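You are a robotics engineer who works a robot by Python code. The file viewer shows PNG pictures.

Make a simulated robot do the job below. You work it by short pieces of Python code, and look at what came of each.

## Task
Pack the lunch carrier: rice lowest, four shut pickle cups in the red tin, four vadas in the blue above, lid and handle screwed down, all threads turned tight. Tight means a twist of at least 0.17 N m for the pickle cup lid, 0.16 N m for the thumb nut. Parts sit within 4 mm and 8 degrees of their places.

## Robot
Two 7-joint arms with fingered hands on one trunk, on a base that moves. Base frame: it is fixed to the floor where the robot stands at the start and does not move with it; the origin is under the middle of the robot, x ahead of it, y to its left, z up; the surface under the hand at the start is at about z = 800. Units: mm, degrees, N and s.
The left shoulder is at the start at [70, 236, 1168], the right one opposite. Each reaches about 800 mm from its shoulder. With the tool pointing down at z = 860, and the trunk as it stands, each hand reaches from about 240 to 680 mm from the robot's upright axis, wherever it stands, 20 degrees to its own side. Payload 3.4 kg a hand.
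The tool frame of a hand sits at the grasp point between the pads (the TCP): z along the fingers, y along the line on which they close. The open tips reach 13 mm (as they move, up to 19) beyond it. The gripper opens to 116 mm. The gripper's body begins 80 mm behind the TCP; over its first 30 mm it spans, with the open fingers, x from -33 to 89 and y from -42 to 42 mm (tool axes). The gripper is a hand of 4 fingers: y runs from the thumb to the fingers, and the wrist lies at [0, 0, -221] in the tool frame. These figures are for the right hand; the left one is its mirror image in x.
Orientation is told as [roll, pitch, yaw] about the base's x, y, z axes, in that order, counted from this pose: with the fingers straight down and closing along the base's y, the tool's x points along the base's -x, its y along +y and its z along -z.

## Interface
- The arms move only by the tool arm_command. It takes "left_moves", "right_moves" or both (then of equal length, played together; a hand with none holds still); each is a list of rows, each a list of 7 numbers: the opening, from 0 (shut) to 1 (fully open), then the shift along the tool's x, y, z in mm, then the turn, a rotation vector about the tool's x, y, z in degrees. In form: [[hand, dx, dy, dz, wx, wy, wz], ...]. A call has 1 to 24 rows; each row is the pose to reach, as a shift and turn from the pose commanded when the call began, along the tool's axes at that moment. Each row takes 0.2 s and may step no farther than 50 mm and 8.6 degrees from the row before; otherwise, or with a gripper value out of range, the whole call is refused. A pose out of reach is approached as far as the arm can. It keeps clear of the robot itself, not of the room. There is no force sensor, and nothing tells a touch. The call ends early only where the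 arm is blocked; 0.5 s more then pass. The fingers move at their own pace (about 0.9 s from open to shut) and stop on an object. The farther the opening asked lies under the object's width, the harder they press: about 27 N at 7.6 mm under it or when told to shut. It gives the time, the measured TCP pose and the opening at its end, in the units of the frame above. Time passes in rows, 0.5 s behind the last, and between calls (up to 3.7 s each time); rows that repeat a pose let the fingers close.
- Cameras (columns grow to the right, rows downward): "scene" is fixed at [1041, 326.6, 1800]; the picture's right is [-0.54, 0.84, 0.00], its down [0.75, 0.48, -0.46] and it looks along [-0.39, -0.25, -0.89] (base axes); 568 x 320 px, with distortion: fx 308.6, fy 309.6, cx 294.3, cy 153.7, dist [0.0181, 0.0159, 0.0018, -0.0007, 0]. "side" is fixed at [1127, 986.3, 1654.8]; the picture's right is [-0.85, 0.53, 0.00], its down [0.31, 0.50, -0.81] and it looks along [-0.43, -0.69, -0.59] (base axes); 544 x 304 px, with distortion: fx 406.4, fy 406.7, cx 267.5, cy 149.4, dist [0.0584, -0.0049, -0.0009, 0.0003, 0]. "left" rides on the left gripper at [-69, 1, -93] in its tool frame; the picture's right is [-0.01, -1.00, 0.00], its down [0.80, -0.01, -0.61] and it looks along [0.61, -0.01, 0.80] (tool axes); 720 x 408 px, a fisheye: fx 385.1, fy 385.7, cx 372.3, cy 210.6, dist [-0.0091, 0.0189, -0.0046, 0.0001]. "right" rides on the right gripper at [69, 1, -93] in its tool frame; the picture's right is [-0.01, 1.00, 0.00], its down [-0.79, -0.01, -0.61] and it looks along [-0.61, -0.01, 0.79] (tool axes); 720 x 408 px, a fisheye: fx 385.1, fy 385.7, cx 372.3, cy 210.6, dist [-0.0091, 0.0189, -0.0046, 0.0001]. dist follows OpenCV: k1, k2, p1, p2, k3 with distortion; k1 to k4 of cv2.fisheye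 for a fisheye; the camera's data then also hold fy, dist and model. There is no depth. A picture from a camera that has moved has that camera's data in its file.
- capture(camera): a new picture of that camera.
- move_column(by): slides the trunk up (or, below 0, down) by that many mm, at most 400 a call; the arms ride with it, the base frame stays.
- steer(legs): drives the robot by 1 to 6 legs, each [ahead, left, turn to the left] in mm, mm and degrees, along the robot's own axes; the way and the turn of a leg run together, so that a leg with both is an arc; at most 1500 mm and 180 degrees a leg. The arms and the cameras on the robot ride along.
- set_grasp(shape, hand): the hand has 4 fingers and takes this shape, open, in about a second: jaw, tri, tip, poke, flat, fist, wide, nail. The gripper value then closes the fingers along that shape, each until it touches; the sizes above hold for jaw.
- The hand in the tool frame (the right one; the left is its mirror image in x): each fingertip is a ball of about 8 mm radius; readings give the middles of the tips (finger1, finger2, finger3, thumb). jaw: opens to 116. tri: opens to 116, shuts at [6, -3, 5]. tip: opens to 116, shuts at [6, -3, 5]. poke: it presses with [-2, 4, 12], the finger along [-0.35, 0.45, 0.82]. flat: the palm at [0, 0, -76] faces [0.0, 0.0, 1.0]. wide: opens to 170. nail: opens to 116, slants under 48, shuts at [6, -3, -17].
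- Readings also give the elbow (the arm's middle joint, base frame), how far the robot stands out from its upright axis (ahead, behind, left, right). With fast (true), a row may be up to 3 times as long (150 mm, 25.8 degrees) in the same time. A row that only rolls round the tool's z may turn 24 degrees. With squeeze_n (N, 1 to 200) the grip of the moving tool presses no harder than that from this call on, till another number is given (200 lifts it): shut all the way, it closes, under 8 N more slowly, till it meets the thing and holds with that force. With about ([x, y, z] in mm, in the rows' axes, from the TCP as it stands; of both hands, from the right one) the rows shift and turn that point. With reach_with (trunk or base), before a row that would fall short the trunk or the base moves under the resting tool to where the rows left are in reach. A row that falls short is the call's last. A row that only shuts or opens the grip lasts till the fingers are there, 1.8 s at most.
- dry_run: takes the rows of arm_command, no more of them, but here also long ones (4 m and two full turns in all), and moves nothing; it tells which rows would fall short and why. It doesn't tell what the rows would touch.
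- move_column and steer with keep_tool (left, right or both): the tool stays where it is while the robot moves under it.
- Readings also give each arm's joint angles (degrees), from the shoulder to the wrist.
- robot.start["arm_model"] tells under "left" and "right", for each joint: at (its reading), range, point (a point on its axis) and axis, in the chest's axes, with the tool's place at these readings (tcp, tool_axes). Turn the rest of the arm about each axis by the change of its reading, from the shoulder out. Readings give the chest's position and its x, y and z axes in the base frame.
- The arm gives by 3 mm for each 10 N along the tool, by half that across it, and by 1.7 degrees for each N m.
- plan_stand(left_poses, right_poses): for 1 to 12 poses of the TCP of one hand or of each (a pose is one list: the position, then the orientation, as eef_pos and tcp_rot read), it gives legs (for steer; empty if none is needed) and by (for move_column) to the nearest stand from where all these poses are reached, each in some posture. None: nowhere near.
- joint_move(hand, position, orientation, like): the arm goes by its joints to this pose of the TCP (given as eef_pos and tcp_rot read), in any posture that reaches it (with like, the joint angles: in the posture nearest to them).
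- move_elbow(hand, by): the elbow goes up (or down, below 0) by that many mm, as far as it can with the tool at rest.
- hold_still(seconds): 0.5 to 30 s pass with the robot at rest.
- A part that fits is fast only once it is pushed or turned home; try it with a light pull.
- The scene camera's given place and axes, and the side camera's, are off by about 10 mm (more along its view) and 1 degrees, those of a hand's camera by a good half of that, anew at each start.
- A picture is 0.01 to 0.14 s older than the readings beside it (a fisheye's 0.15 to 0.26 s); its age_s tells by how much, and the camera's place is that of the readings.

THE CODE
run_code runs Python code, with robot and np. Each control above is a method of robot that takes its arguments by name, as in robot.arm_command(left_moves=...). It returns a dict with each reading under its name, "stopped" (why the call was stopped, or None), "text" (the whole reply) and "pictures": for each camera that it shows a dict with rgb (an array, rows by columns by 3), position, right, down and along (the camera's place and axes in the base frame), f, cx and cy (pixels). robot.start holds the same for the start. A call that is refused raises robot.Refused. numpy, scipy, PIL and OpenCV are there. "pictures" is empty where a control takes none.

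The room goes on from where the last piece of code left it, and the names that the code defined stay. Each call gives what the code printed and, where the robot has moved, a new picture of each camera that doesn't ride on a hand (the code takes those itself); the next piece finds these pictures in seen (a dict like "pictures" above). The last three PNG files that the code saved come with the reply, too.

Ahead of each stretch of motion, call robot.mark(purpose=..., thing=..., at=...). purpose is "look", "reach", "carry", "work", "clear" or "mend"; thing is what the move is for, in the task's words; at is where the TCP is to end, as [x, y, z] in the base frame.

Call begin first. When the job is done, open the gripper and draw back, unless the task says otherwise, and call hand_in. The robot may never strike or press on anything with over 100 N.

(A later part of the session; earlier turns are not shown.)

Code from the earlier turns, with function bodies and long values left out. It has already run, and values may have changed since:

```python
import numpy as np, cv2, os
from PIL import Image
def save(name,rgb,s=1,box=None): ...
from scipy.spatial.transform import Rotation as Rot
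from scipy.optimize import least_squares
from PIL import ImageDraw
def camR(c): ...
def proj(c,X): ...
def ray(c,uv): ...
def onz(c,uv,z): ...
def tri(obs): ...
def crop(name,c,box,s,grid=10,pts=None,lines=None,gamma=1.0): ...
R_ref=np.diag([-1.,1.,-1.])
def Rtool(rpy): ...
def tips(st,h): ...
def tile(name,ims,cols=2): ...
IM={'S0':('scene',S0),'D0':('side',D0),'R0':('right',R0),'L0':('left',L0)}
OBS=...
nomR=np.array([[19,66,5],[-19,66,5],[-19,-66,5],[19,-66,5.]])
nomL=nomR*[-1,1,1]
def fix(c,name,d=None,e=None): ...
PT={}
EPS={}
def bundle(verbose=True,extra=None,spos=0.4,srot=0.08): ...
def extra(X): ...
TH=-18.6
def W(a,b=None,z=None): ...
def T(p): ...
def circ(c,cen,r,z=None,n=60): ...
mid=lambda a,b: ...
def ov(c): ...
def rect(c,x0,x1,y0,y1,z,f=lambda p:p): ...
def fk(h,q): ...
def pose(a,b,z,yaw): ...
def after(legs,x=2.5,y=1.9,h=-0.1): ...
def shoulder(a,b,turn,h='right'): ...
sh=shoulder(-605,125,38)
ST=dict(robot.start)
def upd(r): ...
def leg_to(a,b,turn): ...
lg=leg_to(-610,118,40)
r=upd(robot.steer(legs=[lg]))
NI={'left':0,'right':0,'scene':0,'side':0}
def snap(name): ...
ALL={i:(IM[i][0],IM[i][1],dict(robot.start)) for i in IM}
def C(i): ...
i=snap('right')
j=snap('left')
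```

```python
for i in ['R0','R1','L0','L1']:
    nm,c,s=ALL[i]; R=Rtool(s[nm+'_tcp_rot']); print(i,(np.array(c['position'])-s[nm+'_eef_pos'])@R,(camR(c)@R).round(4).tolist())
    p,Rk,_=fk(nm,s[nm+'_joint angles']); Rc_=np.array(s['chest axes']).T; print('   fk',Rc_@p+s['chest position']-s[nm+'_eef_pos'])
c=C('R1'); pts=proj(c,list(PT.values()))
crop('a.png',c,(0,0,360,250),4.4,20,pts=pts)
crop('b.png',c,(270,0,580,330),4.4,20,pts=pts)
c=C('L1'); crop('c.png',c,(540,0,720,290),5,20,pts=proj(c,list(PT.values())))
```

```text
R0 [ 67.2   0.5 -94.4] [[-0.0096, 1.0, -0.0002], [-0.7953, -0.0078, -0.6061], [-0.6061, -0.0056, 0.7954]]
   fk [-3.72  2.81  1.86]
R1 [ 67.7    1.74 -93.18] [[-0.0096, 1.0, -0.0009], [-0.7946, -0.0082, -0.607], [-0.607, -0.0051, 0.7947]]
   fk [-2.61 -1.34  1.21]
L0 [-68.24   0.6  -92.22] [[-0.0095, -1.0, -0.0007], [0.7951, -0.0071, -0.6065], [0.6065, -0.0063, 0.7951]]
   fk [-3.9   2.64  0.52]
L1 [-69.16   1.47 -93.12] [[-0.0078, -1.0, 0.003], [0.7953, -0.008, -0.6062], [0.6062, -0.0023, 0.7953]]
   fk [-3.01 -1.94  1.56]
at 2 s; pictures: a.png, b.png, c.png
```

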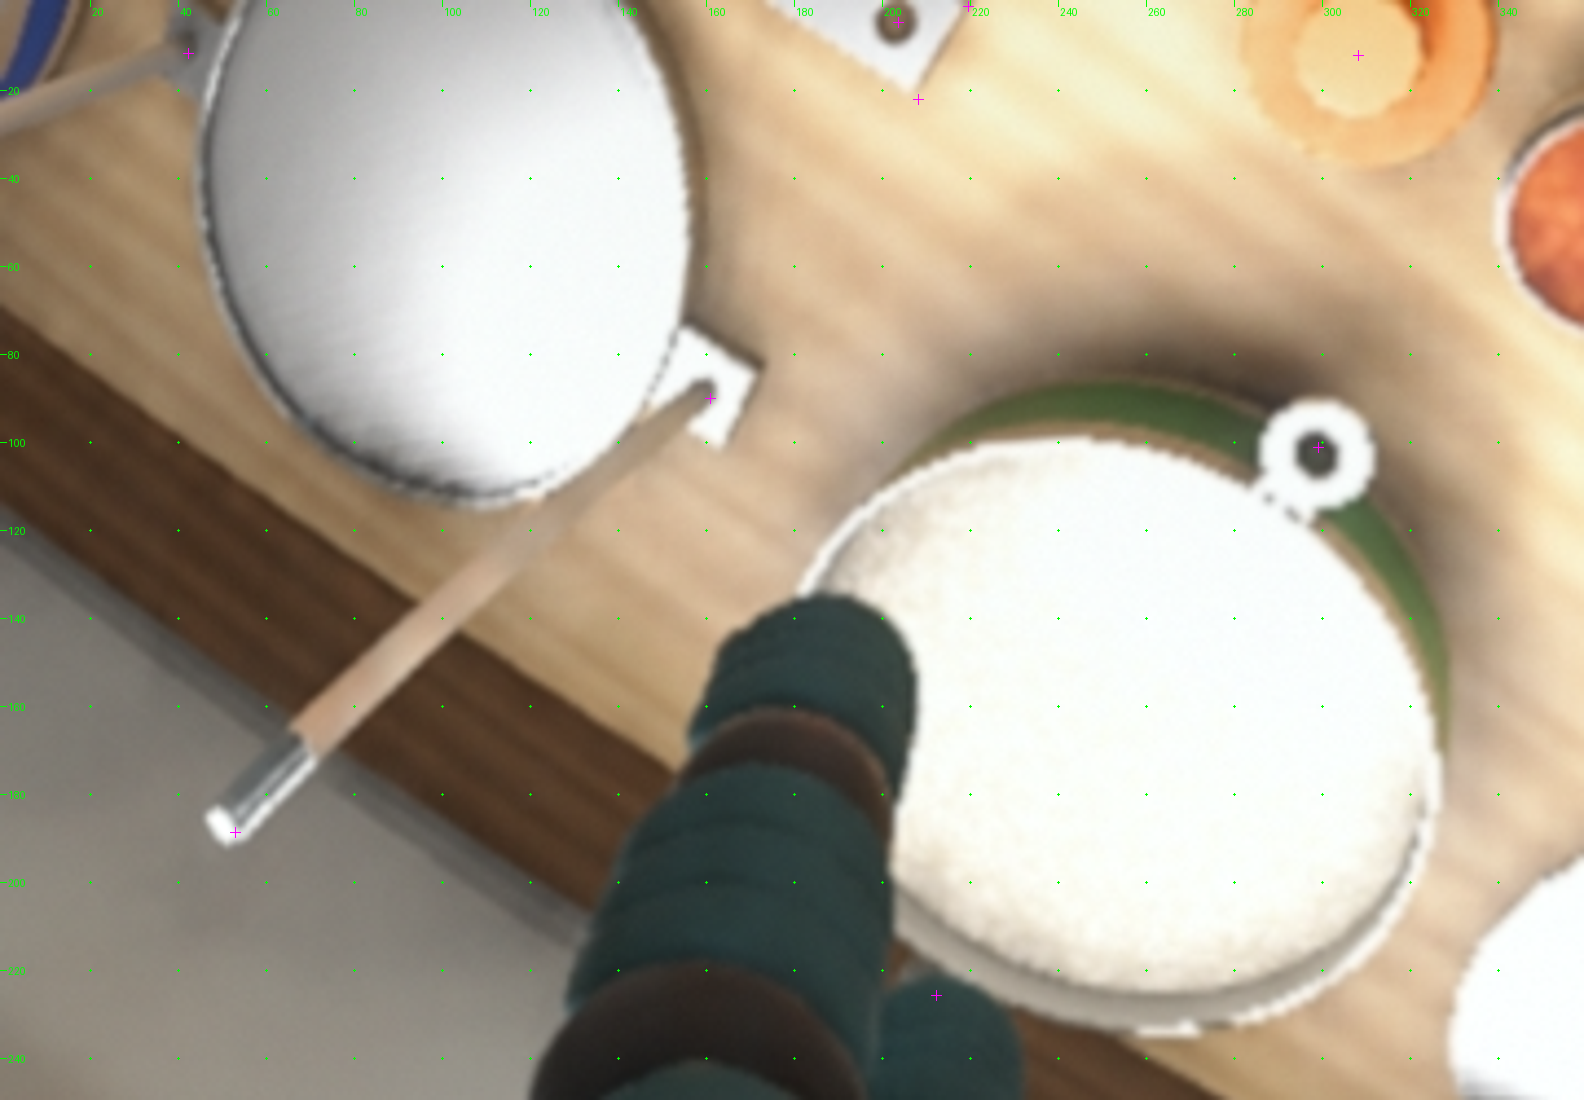

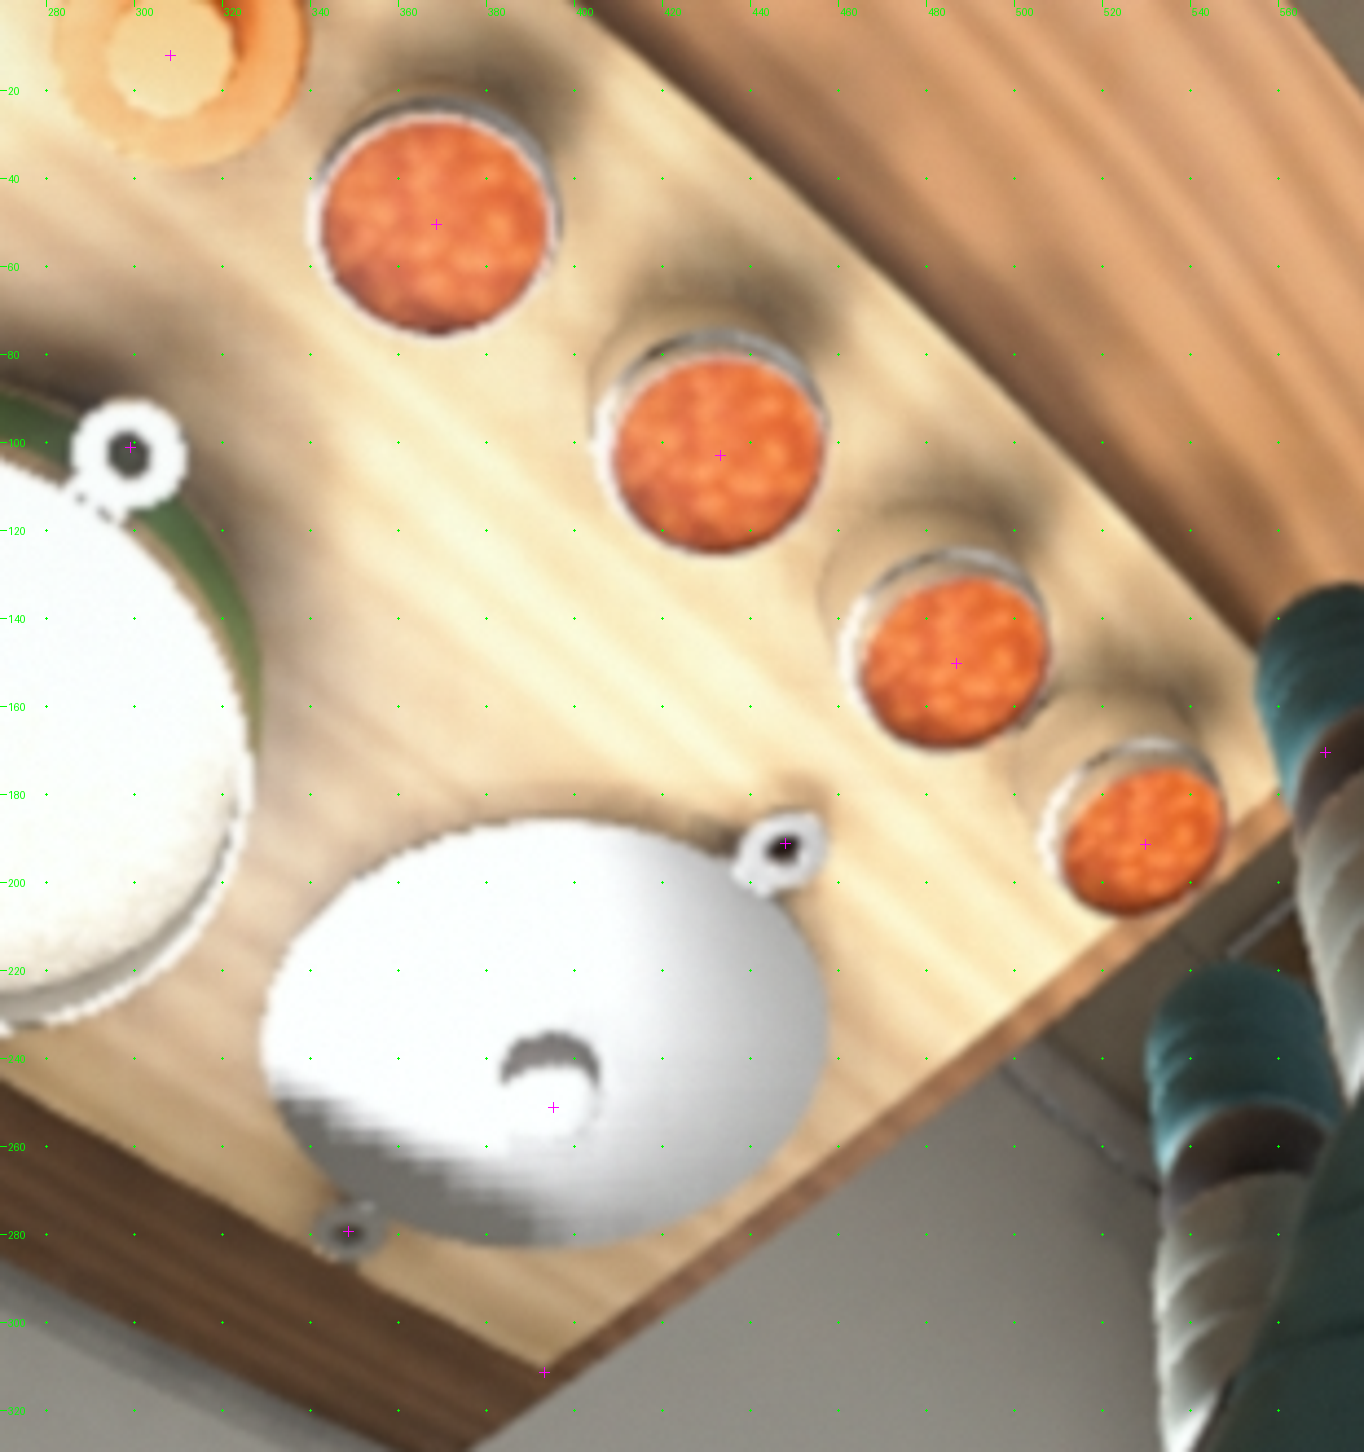

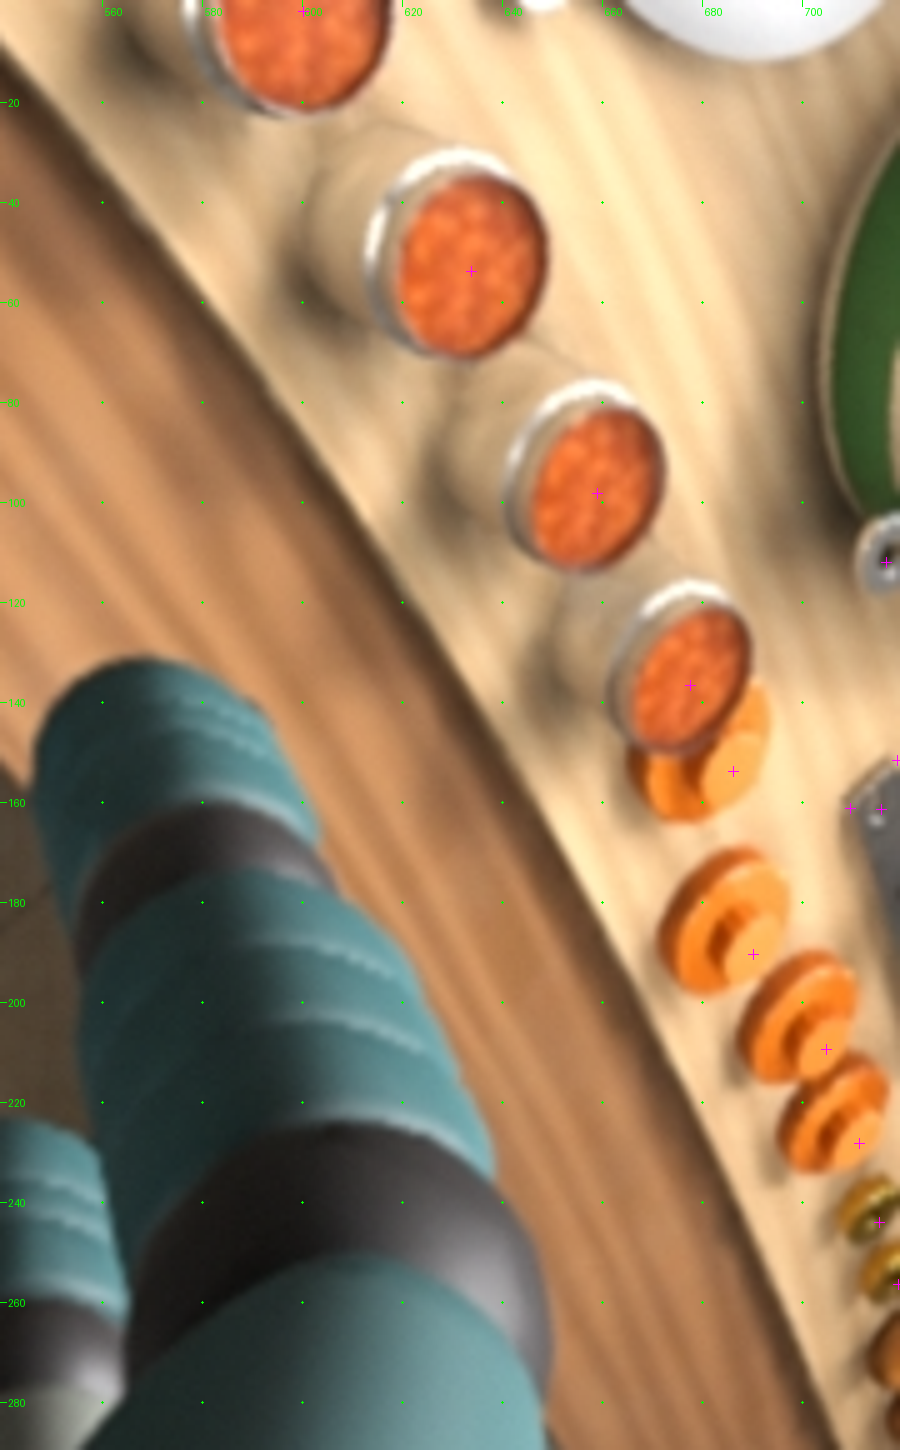

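```python
def add(i,**kw):
    IM[i]=ALL[i][:2]
    for n,uv in kw.items(): OBS.setdefault(n,{})[i]=uv
add('R1',rod2=(49.8,187.3),rod2b=(159,88.3),rod1b=(41.5,10,1.5),h2=(203,4.3),hc4=(205.8,20.5,1.),lid4=(308.3,12.2),green_n=(299,102.8),cup1=(368.7,50.7),cup2=(432.5,103),cup3=(486.2,150.5),cup4=(529.3,190.6),top_n=(448,192.4),top_f=(348.8,279.8),top_k=(395,251,1.5),bc_fl=(393.3,310.5))
add('L1',cup3=(634.2,52.8),cup2=(659,97.3),cup1=(677.7,135.2),lid4=(686.3,153.7),lid3=(690,189.3),lid2=(704.7,208.7),lid1=(711,227.3),green_n=(717,111.8,1.))
CO={'right':np.array([68.6,1.1,-93.2]),'left':np.array([-68.6,1.1,-93.2])}
def orth(M): U,_,Vt=np.linalg.svd(M); return U@Vt
CR={'right':orth(np.array([[-0.0092,1,-0.0008],[-0.7951,-0.0078,-0.6064],[-0.6064,-0.0050,0.7951]]))}
CR['left']=orth(np.array([[-0.0092,-1,0.0008],[0.7951,-0.0078,-0.6064],[0.6064,-0.0050,0.7951]]))
def toolpose(i):
    nm,c,_=ALL[i]; R=camR(c).T@CR[nm]; return np.array(c['position'])-R@CO[nm],R
for i in ['R0','R1','L0','L1']: p,R=toolpose(i); print(i,p,Rot.from_matrix(R@R_ref).as_euler('xyz',degrees=True))
def tw(i,X): p,R=toolpose(i); return p+np.array(X)@R.T
tL=tw('L0',nomL); tR=tw('R0',nomR); KNOWN=[]
for X,uv in [(tL[0],(385.7,114.3)),(tL[1],(392.3,104.2)),(tL[3],(339.7,92.2)),(tR[0],(282.7,35.7)),(tR[1],(275.9,43)),(tR[2],(242.6,26.5)),(tR[3],(249.5,19.5))]: KNOWN.append(('S0',X,uv,.7))
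for X,uv in zip(np.vstack([tL,tR]),[(316.2,111.3),(328.3,107.5),(298.3,87.2),(287.2,90.3),(274.2,61.5),(264.8,64),(246,51),(255.2,48.5)]): KNOWN.append(('D0',X,uv,.7))
for X,uv in zip(tR,[(578.5,155.3),(551,238),(212,241.3),(184.5,157.5)]): KNOWN.append(('R0',X,uv,2))
for X,uv in zip(tL,[(150,160.5),(182,248),(542,243.5),(570.5,155)]): KNOWN.append(('L0',X,uv,2))
bundle(False,extra)
for n in PT: print(n,T(PT[n]).round(1),end='; ')
from scipy.ndimage import map_coordinates, gaussian_filter
def top(c,a0,a1,b0,b1,z,s=4,grid=10,marks=(),gamma=1.):
    # plan view in the table frame: +a up, +b to the left
    A,B=np.meshgrid(np.arange(a1,a0,-1/s),np.arange(b1,b0,-1/s),indexing='ij')
    uv=proj(c,W(np.stack([A.ravel(),B.ravel(),np.full(A.size,z)],1))).reshape(A.shape+(2,)).astype(np.float32)
    rgb=cv2.remap(c['rgb'],uv[...,0],uv[...,1],cv2.INTER_CUBIC)
    if gamma!=1: rgb=(255*(rgb/255.)**gamma).astype(np.uint8)
    im=Image.fromarray(rgb); d=ImageDraw.Draw(im); f=lambda a,b:((b1-b)*s,(a1-a)*s)
    if grid:
        for a in range(int(np.ceil(a0/grid))*grid,int(a1)+1,grid):
            d.text((2,f(a,0)[1]-5),str(a),fill=(0,160,255))
            for b in range(int(np.ceil(b0/grid))*grid,int(b1)+1,grid):
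                x,y=f(a,b); d.ellipse([x-1,y-1,x+1,y+1],fill=(0,160,255))
        for b in range(int(np.ceil(b0/grid))*grid,int(b1)+1,grid): d.text((f(0,b)[0]-8,2),str(b),fill=(0,160,255))
    for a,b,r in marks:
        x,y=f(a,b); d.ellipse([x-r*s,y-r*s,x+r*s,y+r*s],outline=(255,0,255))
    return im
def edges(c,cen,r,w=3,ang=(0,360),n=72,sign=0,ch=None):
    # strongest edge near a level circle (table frame); returns pixels and strengths
    t=np.radians(np.linspace(ang[0],ang[1],n,endpoint=False)); rr=np.arange(r-w,r+w+.01,.1)
    Pn=np.stack([cen[0]+np.outer(np.cos(t),rr),cen[1]+np.outer(np.sin(t),rr),np.full((n,len(rr)),cen[2])],-1)
    uv=proj(c,W(Pn.reshape(-1,3))); img=(c['rgb']/255.)**2.2 if ch=='lin' else c['rgb']/255.
    V=np.stack([map_coordinates(gaussian_filter(img[...,k],.5),[uv[:,1],uv[:,0]],order=3,mode='nearest') for k in range(3)],-1).reshape(n,len(rr),3)
    G=np.gradient(V,axis=1); g=np.linalg.norm(G,axis=2) if sign==0 else sign*G.sum(2)
    k=g.argmax(1); uv=uv.reshape(n,-1,2)[np.arange(n),k]; H,Wd=c['rgb'].shape[:2]
    ok=(k>1)&(k<len(rr)-2)&(uv[:,0]>1)&(uv[:,0]<Wd-2)&(uv[:,1]>1)&(uv[:,1]<H-2)
    return uv[ok],g.max(1)[ok]
def fitc(c,cen,r,w=3,ang=(0,360),sign=0,fixr=False,n=72,it=2):
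    cen=np.array(cen,float)
    for k in range(it):
        uv,g=edges(c,cen,r,w,ang,n,sign); q=T(onz(c,uv,cen[2]))[:,:2]; r0=r
        s=least_squares(lambda x:np.r_[np.linalg.norm(q-x[:2],axis=1)-x[2],(x[2]-r0)*(100 if fixr else .01)],[cen[0],cen[1],r],loss='cauchy',f_scale=.3)
        cen[:2]=s.x[:2]; r=s.x[2]; w=max(w*.6,1.2)
    return cen.round(2),round(r,2),round(float(np.median(abs(s.fun))),2),len(uv)
c=C('R1')
top(c,-120,120,110,330,853,5,10,[(4,223,79),(4,223,80)]).save('a.png')
top(c,-200,-120,140,500,849,4,10).save('b.png')
```

```text
R0 [ 425.87 -183.18 1076.68] [-0.03  0.02 -0.02]
R1 [ 612.28  172.03 1076.73] [ 0.01  0.06 21.18]
L0 [ 518.63  222.75 1124.23] [-0.08  0.1   0.01]
L1 [ 553.91  585.24 1124.8 ] [ 0.03  0.08 21.22]
cost 37.56508948126613 380
scene [ 8.08  4.   12.57 -0.96 -0.35 -0.17] [3.26 3.08 2.28 0.18 0.19 0.12]
side [ 8.7  -1.24  5.5   0.04 -0.15 -0.29] [2.86 2.46 3.58 0.11 0.13 0.15]
left [ 4.24 -3.42  0.38 -0.12  0.18  1.12] [0.56 0.59 0.7  0.21 0.13 0.14]
right [-5.13 -1.89 -8.03 -0.08  0.33  0.01] [0.59 0.55 0.61 0.17 0.15 0.11]
[('L0', 'known', [-0.5, 1.4])]
bc_nr [-211.3 -518.7  811.6]; bc_fr [ 116.8 -519.1  811.6]; bc_nl [-211.3  519.2  811.7]; bc_fl [116.3 519.3 811.4]; nut1 [-162.6 -176.6  826.1]; nut2 [-162.6 -116.7  826.1]; lid1 [-162.2  -41.6  832.3]; lid2 [-162.5   27.9  832.3]; lid3 [-175.3  103.4  832.3]; lid4 [-156.3  182.   832.5]; h1 [-102.8  -94.8  816.4]; h2 [-102.7   91.6  816.4]; hc1 [ -91.7 -106.5  816.2]; hc2 [-114.6 -106.3  816. ]; hc3 [-114.2  103.4  816. ]; hc4 [-90.5 103.9 816.2]; rod1 [   1.   -93.9 1003.2]; rod2 [   1.2   92.3 1003.2]; rod1b [  1.  -93.8 818.2]; rod2b [  1.   92.4 818.3]; red_n [-103.2 -389.1  874.5]; red_f [  85.5 -389.2  874.5]; blue_n [ -90.9 -221.7  842.4]; blue_f [  96.4 -221.6  842.4]; green_n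 [-88.4 224.2 851.4]; green_f [ 99.7 222.6 851.3]; top_n [-91.5 418.9 818.7]; top_f [ 95.6 419.2 818.8]; top_k [  2.7 420.1 837. ]; cup1 [-163.8  243.6  849.5]; cup2 [-163.4  318.5  849.5]; cup3 [-163.3  393.5  849.6]; cup4 [-163.4  469.1  849.5]; v1 [-160.8 -474.8  829.1]; v2 [-161.4 -399.4  829.1]; v3 [-160.6 -324.8  829.2]; v4 [-161.3 -250.2  829.2]; blue_x [   2.9 -221.8  822.2]; red_x [  -6.9 -391.7  826.3];
at 2 s; pictures: a.png, b.png
```

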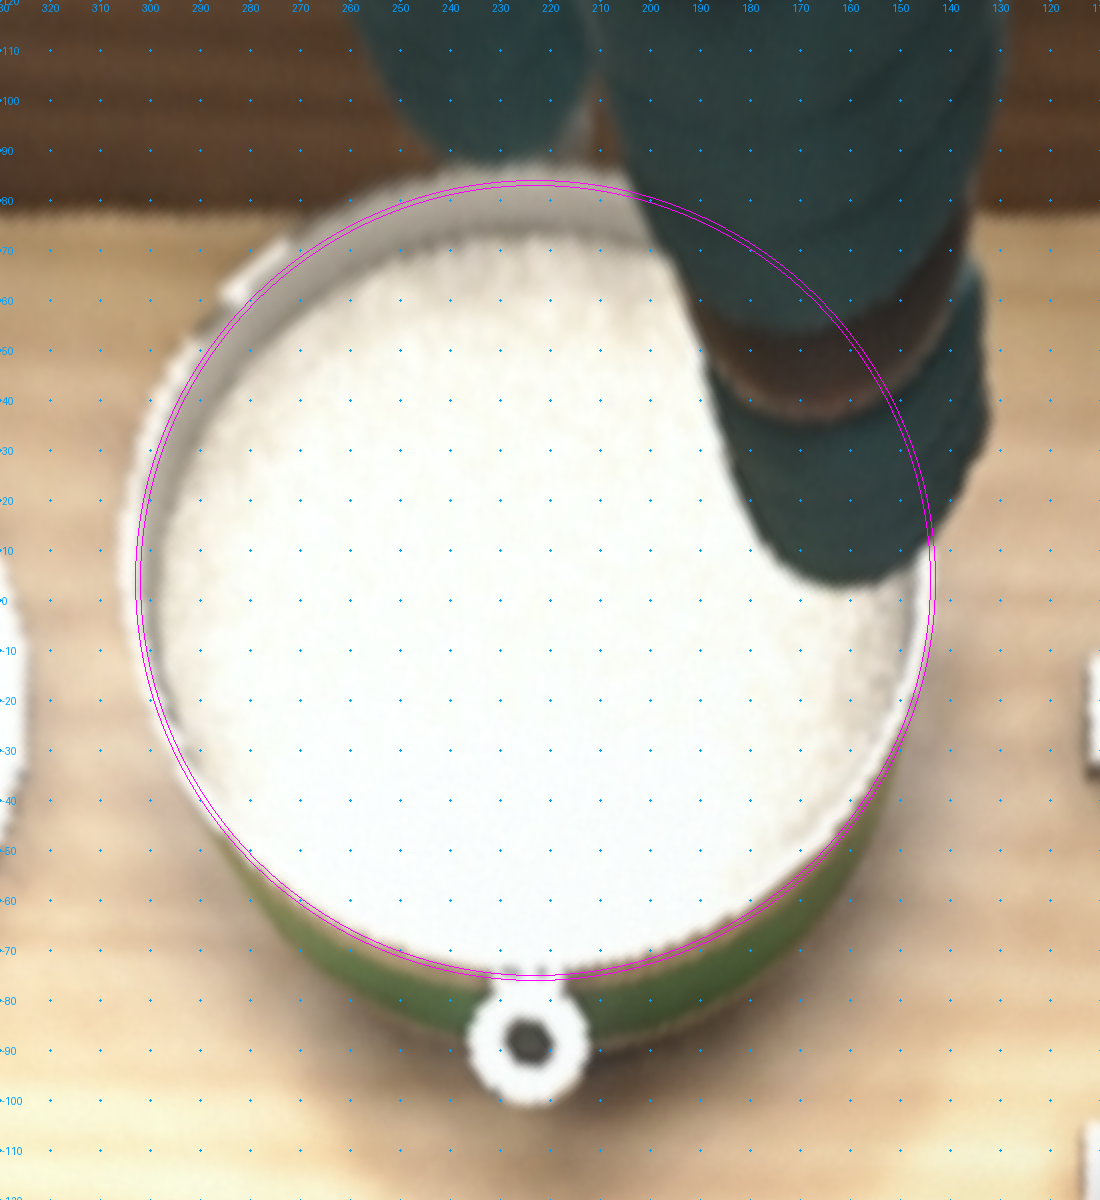

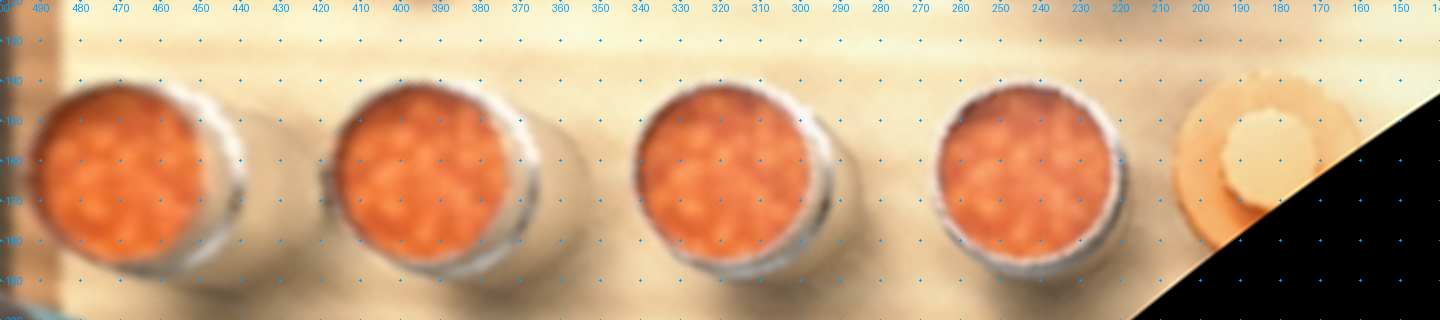

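```python
# state: [a,b,z,psi,tx,ty,opening] of a point 'off' (tool frame) in the table frame
def Rs(s): return Rot.from_euler('z',TH+s[3],degrees=True).as_matrix()@R_ref@Rot.from_rotvec([s[4],s[5],0],degrees=True).as_matrix()
def tostate(p,R,psi0,off=(0,0,0)):
    f=lambda x:Rot.from_matrix(Rs([0,0,0,*x]).T@R).as_rotvec(degrees=True)
    z=(R@R_ref.T); x=least_squares(f,[psi0,0,0]).x
    return np.r_[T(p+R@np.array(off,float)),x]
CMD={};OFF={'left':np.zeros(3),'right':np.zeros(3)}
def setoff(h,off):
    s=CMD[h]; off=np.array(off,float); s[:3]=T(W(s[:3])+Rs(s)@(off-OFF[h])); OFF[h]=off
def meas(h,i=None):
    i=i or snap(h); p,R=toolpose(i); return tostate(p,R,CMD[h][3],OFF[h]),i
for h,i in(('right','R1'),('left','L1')): CMD[h]=np.r_[tostate(*toolpose(i),40),1.]
def path(s0,wps,v=250,w=40,blend=40,acc=0.5,vo=1.0,n=None):
    Pn=[np.array(s0,float)]
    for q in wps: Pn.append(np.array([Pn[-1][k] if (k>=len(q) or q[k] is None) else q[k] for k in range(7)],float))
    dist=lambda d:np.maximum(np.maximum(np.linalg.norm(d[...,:3],axis=-1)/v,np.linalg.norm(d[...,3:6],axis=-1)/w),abs(d[...,6])/vo)
    pts=[Pn[0]]
    for k in range(1,len(Pn)-1):
        d0=Pn[k-1]-Pn[k]; d1=Pn[k+1]-Pn[k]; b=blend[k-1] if hasattr(blend,'__len__') else blend
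        f0=min(.5,b/max(np.linalg.norm(d0[:3]),1e-6)); f1=min(.5,b/max(np.linalg.norm(d1[:3]),1e-6))
        A=Pn[k]+f0*d0;B=Pn[k]+f1*d1
        for t in np.linspace(0,1,15): pts.append((1-t)**2*A+2*t*(1-t)*Pn[k]+t*t*B)
    pts.append(Pn[-1]); pts=np.array(pts); s=np.r_[0,np.cumsum(dist(np.diff(pts,axis=0))+1e-9)]; L=s[-1]
    ta=min(acc,np.sqrt(L*acc)); Tt=L*acc/ta+ta if L<acc else L+acc
    N=n or max(1,int(np.ceil(Tt/.2))); t=np.arange(1,N+1)/N*Tt; vp=L/(Tt-ta)
    u=np.where(t<ta,vp*t*t/2/ta,np.where(t>Tt-ta,L-vp*(Tt-t)**2/2/ta,vp*(t-ta/2)))
    return np.stack([np.interp(u,s,pts[:,k]) for k in range(7)],1)
def rows(h,S_,s0=None):
    s0=CMD[h] if s0 is None else s0; R0_=Rs(s0); p0=W(s0[:3])-R0_@OFF[h]; out=[]; prev=np.zeros(3)
    for s in S_:
        R=Rs(s); p=W(s[:3])-R@OFF[h]; rv=Rot.from_matrix(R0_.T@R).as_rotvec(degrees=True); a=np.linalg.norm(rv)
        if a>1e-6: rv=min([rv*(1+360*k/a) for k in(-1,0,1)],key=lambda x:np.linalg.norm(x-prev))
        prev=rv; out.append([float(np.clip(s[6],0,1))]+[round(float(x),3) for x in np.r_[R0_.T@(p-p0),rv]])
    return out
def play(right=None,left=None,quiet=False,**kw):
    seq={h:np.array(S_) for h,S_ in(('right',right),('left',left)) if S_ is not None}; N=max(len(x) for x in seq.values())
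    for h in seq: seq[h]=np.vstack([seq[h]]+[seq[h][-1:]]*(N-len(seq[h])))
    k=0
    while k<N:
        m=min(24,N-k); r=upd(robot.arm_command(**{h+'_moves':rows(h,x[k:k+m]) for h,x in seq.items()},**kw))
        for h in seq: CMD[h]=seq[h][k+m-1].copy()
        k+=m
        if r['stopped']: print('STOPPED',r['stopped']); print(r['text']); return r
    if not quiet:
        for h in seq: show(h)
    return r
def show(h):
    m,i=meas(h); print(h,i,'t',ST['clock'],'meas',m.round(2),'err',(m-CMD[h][:6]).round(2),'w',ST[h+'_width'],'\n  q',ST[h+'_joint angles'],'elbow',T(ST[h+'_elbow']).round(0),'chest z',ST['chest position'][2],'\n  tips',ST[h+'_fingertips']); return m,i
def dry(h,S_,s0=None):
    S_=np.array(S_); idx=np.unique(np.linspace(0,len(S_)-1,min(24,len(S_))).round().astype(int))
    t=robot.dry_run(**{h+'_moves':rows(h,S_[idx],s0)})['text']; print('dry',h,t); return t
def mark(p,thing,s): robot.mark(purpose=p,thing=thing,at=W(np.array(s[:3],float)).round(0).tolist())
print(CMD)
dry('right',path(CMD['right'],[(5.6,223.4,940,45,0,0),(5.6,223.4,838),(5.6,223.4,1030),(1,-1,1030,135),(1,-1,842),(1,-1,1040),(-9,-389,1040,45),(-9,-389,860)]))
```

```text
{'right': array([-170.24,  245.56, 1076.73,   39.78,   -0.01,    0.06,    1.  ]), 'left': array([-357.36,  618.57, 1124.8 ,   39.82,   -0.03,    0.08,    1.  ])}
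dry right every row is in reach
right fingertips at the last pose, as now bent (base frame): [[515.0, -430.0, 855.0], [549.0, -413.0, 855.0], [608.0, -531.0, 855.0], [574.0, -548.0, 855.0]]
at 2 s; pictures: scene, side
```

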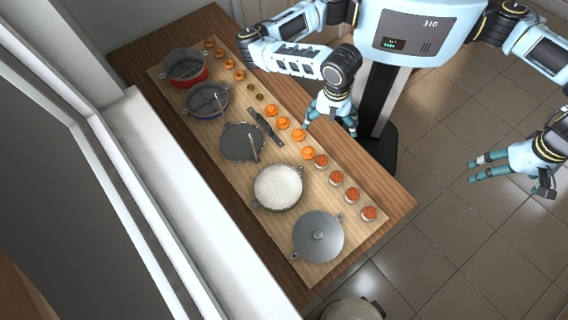

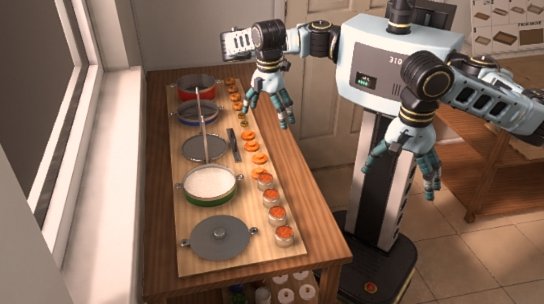

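```python
mark('reach','rice tin',(5.6,223.4,838))
r=upd(robot.set_grasp(shape='wide',hand='right')); print(ST['right_fingertips'],ST['right_width'])
play(right=path(CMD['right'],[(-20,228,1010,45,0,0,1),(5.6,223.4,900)],blend=80))
i='R%d'%NI['right']; c=C(i)
save('a.png',c['rgb'],2)
top(c,-120,120,110,330,853,5,10,[(5.6,223.4,80),(-88.4,224.2,5),(99.7,222.6,5)]).save('b.png')
```

```text
[[19.2, 93.3, -13.5], [-18.3, 93.2, -13.1], [-18.9, -93.7, -13.6], [19.4, -93.8, -12.9]] 170.1
right R2 t 6.3 meas [  6.56 223.49 901.66  44.79   0.05   0.12] err [ 0.96  0.09  1.66 -0.21  0.05  0.12] w 170.2 
  q [79.4, 51.0, -81.9, 80.0, -96.5, 88.7, 113.6] elbow [-138.  -48. 1134.] chest z 1165.3 
  tips [[18.8, 94.1, -14.9], [-18.7, 94.3, -14.3], [-18.3, -94.7, -14.0], [18.3, -94.2, -14.0]]
at 6 s; pictures: scene, side, a.png, b.png
```

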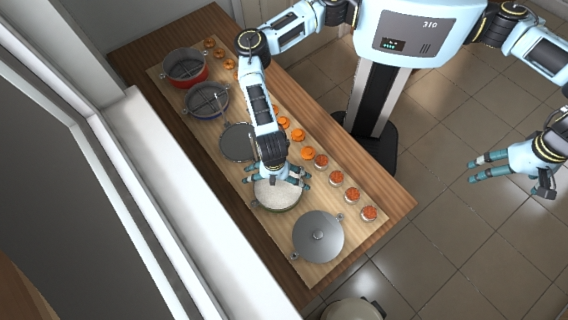

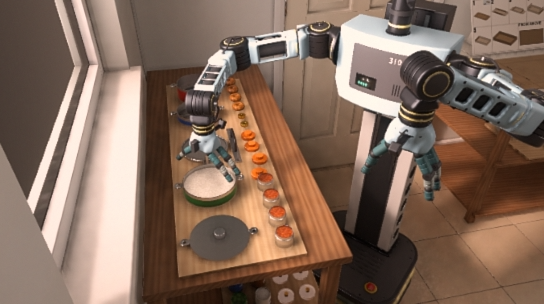

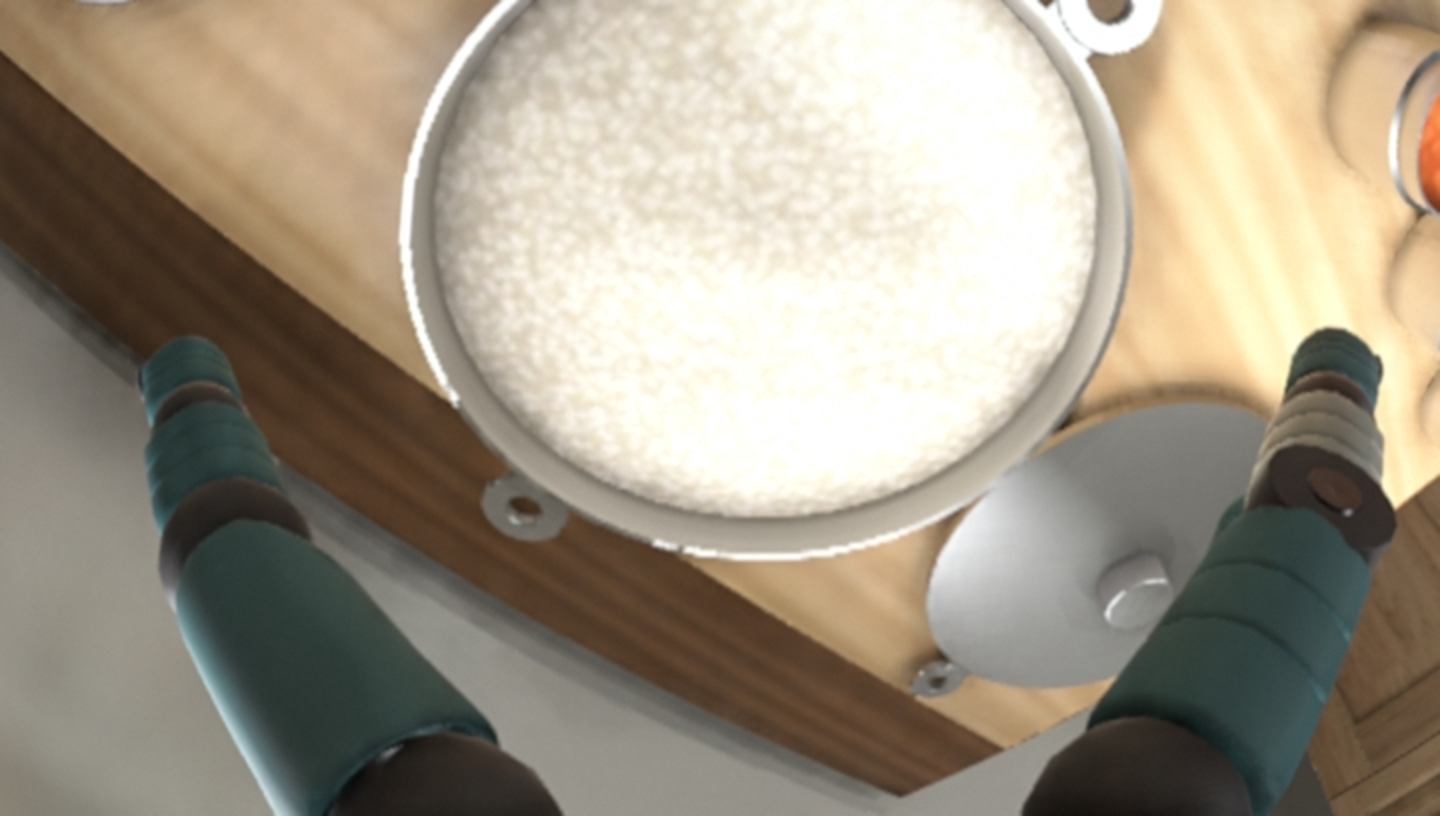

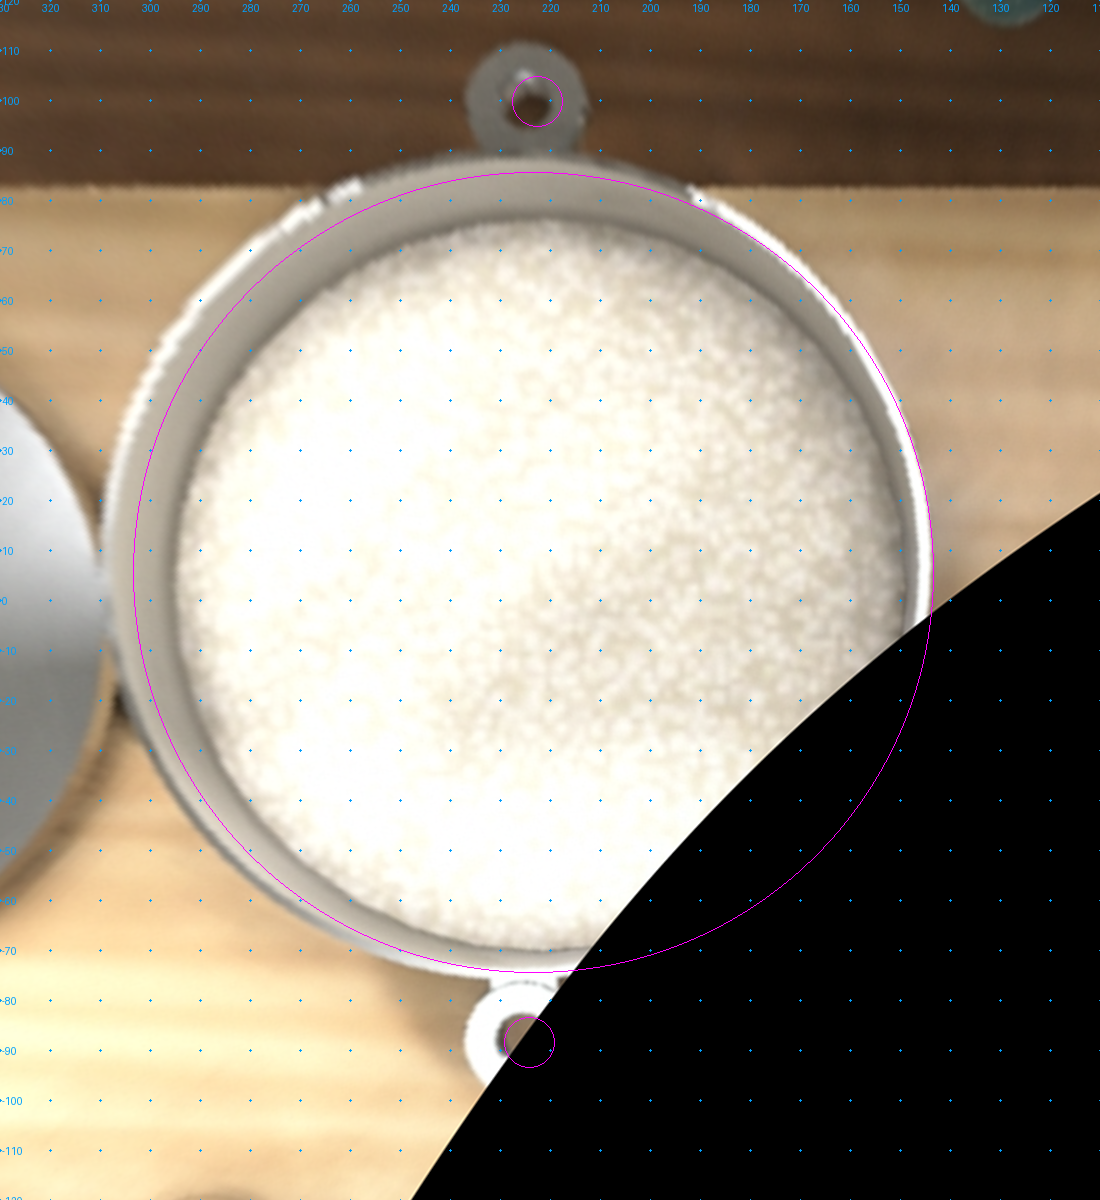

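```python
def reproj(c,cen,z): return T(onz(c,proj(c,W(np.array(cen,float))),z))[0]
c=C('R2')
e_f=fitc(c,(100.3,224.7,853),12,2,(-100,120)); e_n=fitc(c,(-87.7,225.3,853),12,2,(40,220)); print(e_f,e_n)
add('R2',green_f=tuple(proj(c,W(e_f[0]))[0]),green_n=tuple(proj(c,W(e_n[0]))[0]),top_f=(468.7,338.7),top_k=(569,302,1.2),bc_fl=(501,373.5,1.))
bundle(['green_f','green_n','top_f','top_k'],extra)
print(T(PT['green_f']),T(PT['green_n']),EPS)
c=C('R2');c1=C('R1')
for z in (853,855,857,859):
    k=(1000-z)/(1000-853.); cen=reproj(c,(6.5,226.8,853),z)
    print(z,fitc(c,cen,83.3*k,1.5,(-90,170),sign=-1),fitc(c1,reproj(c1,(7,225,853),z),81.5*(1175-z)/(1175-853),2,(20,260),sign=-1))
tile('a.png',[top(c,-120,120,110,330,857,3.5,10,[(5.6,223.6,81)]),top(c1,-120,120,110,330,857,3.5,10,[(5.6,223.6,81)])])
```

```text
(array([ 99.46, 224.87, 853.  ]), np.float64(12.05), 0.19, 72) (array([-87.99, 225.66, 853.  ]), np.float64(11.45), 0.1, 41)
cost 41.186762538257696 396
scene [ 8.16  4.74 11.9  -0.94 -0.32 -0.25] [3.24 2.97 1.99 0.17 0.19 0.1 ]
side [ 9.57 -1.37  5.28  0.03 -0.19 -0.34] [2.77 2.39 3.18 0.11 0.13 0.13]
left [ 4.16 -3.43  0.37 -0.12  0.2   1.09] [0.56 0.58 0.7  0.2  0.12 0.14]
right [-5.42 -2.14 -8.14 -0.17  0.44 -0.02] [0.55 0.5  0.59 0.14 0.13 0.11]
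green_n [683.4 126.7 852.3] [0.6 0.6 1. ]
green_f [861.7  66.1 852.3] [1.1 0.7 1. ]
top_f [919.2 253.4 819.7] [1.2 1.  1.2]
top_k [831.8 283.4 837.7] [1.1 1.1 1.3]
[('R0', 'known', [-0.3, 1.6]), ('L0', 'known', [-0.5, 1.5])]
[ 99.92 224.7  852.28] [-88.33 225.28 852.32] {'R0': array([ 0.05,  0.02, -0.01, -0.01,  0.  ,  0.01]), 'L0': array([-0.07, -0.18, -0.07,  0.05, -0.01, -0.03]), 'R1': array([ 0.15,  0.06,  0.12, -0.01,  0.04, -0.01]), 'L1': array([-0.03,  0.12, -0.  , -0.05, -0.  ,  0.04]), 'R2': array([-0.17, -0.25, -0.07,  0.03, -0.02, -0.  ])}
853 (array([  7.34, 226.71, 853.  ]), np.float64(83.13), 0.11, 50) (array([  7.95, 225.63, 853.  ]), np.float64(81.68), 0.18, 66)
855 (array([  6.64, 225.89, 855.  ]), np.float64(82.0), 0.11, 51) (array([  6.5 , 225.43, 855.  ]), np.float64(81.17), 0.2, 66)
857 (array([  5.94, 225.09, 857.  ]), np.float64(80.87), 0.11, 51) (array([  5.05, 225.24, 857.  ]), np.float64(80.67), 0.2, 66)
859 (array([  5.25, 224.28, 859.  ]), np.float64(79.74), 0.1, 50) (array([  3.61, 225.04, 859.  ]), np.float64(80.16), 0.19, 66)
at 6 s; pictures: a.png
```

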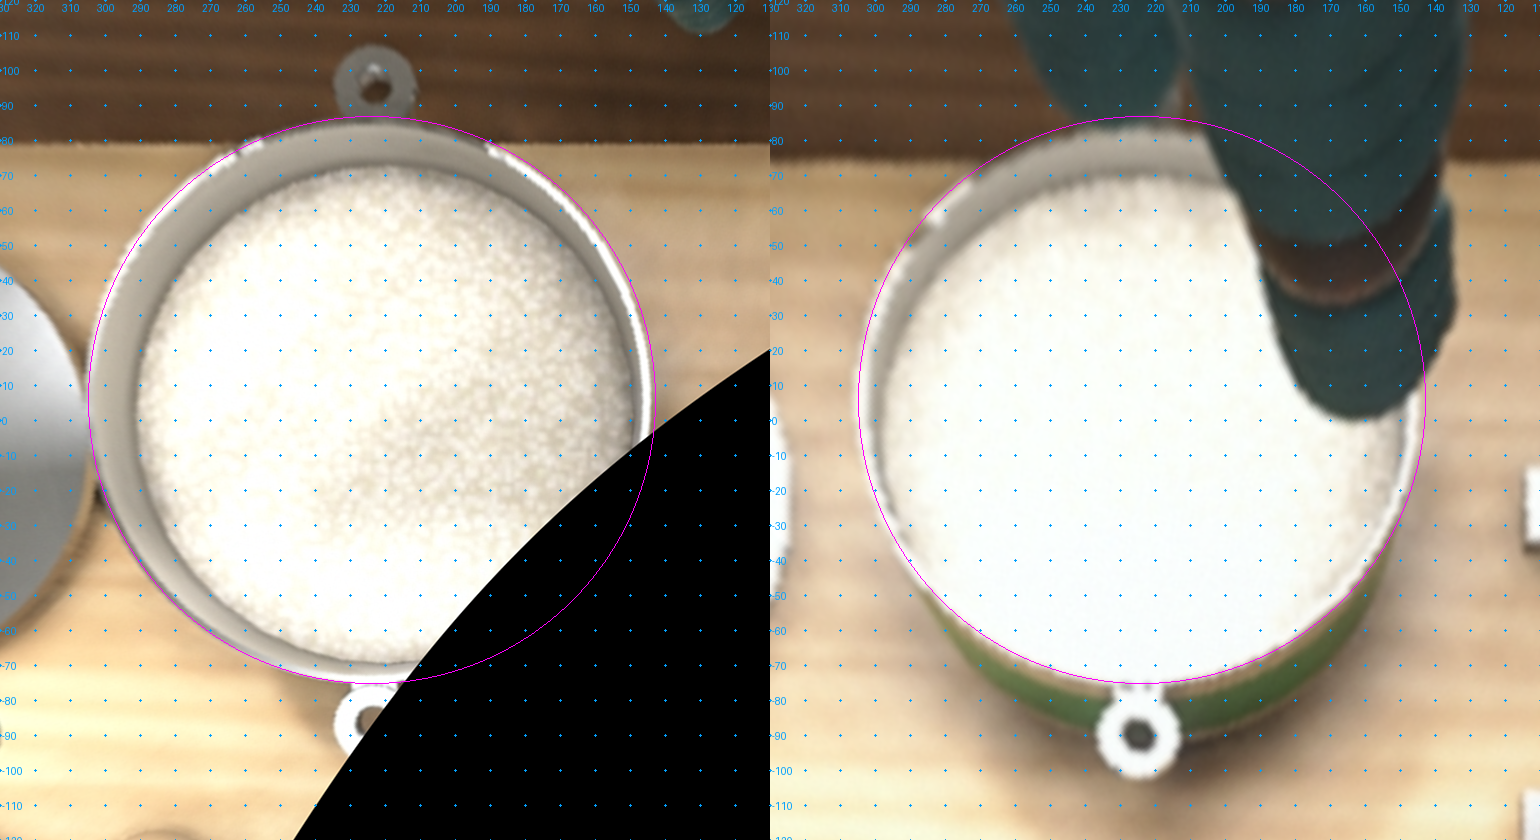

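```python
play(right=path(CMD['right'],[(5.0,225.0,835.5,45.0)],v=120),quiet=True)
show('right')
g=CMD['right'].copy(); S_=[]
for o in (0.95,0.92,0.89,0.86,0.86): g[6]=o; S_.append(g.copy())
play(right=S_)
i='R%d'%NI['right']; c=C(i); save('a.png',c['rgb'],2)
top(c,-120,120,110,330,852.7,5,10,[(99.9,224.7,12),(-88.3,225.3,12)]).save('b.png')
crop('c.png',C(snap('side')),(160,110,270,215),9,0)
```

```text
right R3 t 7.9 meas [  3.45 224.13 836.36  44.86   0.09   0.28] err [-1.55 -0.87  0.86 -0.14  0.09  0.28] w 170.2 
  q [73.3, 48.7, -83.8, 76.4, -99.2, 81.4, 112.8] elbow [-140.  -42. 1110.] chest z 1165.4 
  tips [[18.8, 94.1, -14.9], [-18.7, 94.3, -14.3], [-19.3, -94.7, -13.6], [19.1, -94.5, -13.4]]
right R4 t 9.1 meas [  5.4  223.11 838.11  44.8    0.07   0.08] err [ 0.4  -1.89  2.61 -0.2   0.07  0.08] w 165.9 
  q [73.4, 48.7, -83.7, 76.3, -99.2, 81.4, 112.7] elbow [-140.  -42. 1110.] chest z 1165.9 
  tips [[19.2, 92.5, -11.2], [-18.6, 91.9, -11.5], [-19.1, -91.5, -11.7], [18.4, -92.1, -11.7]]
at 9 s; pictures: scene, side, a.png, b.png, c.png
```

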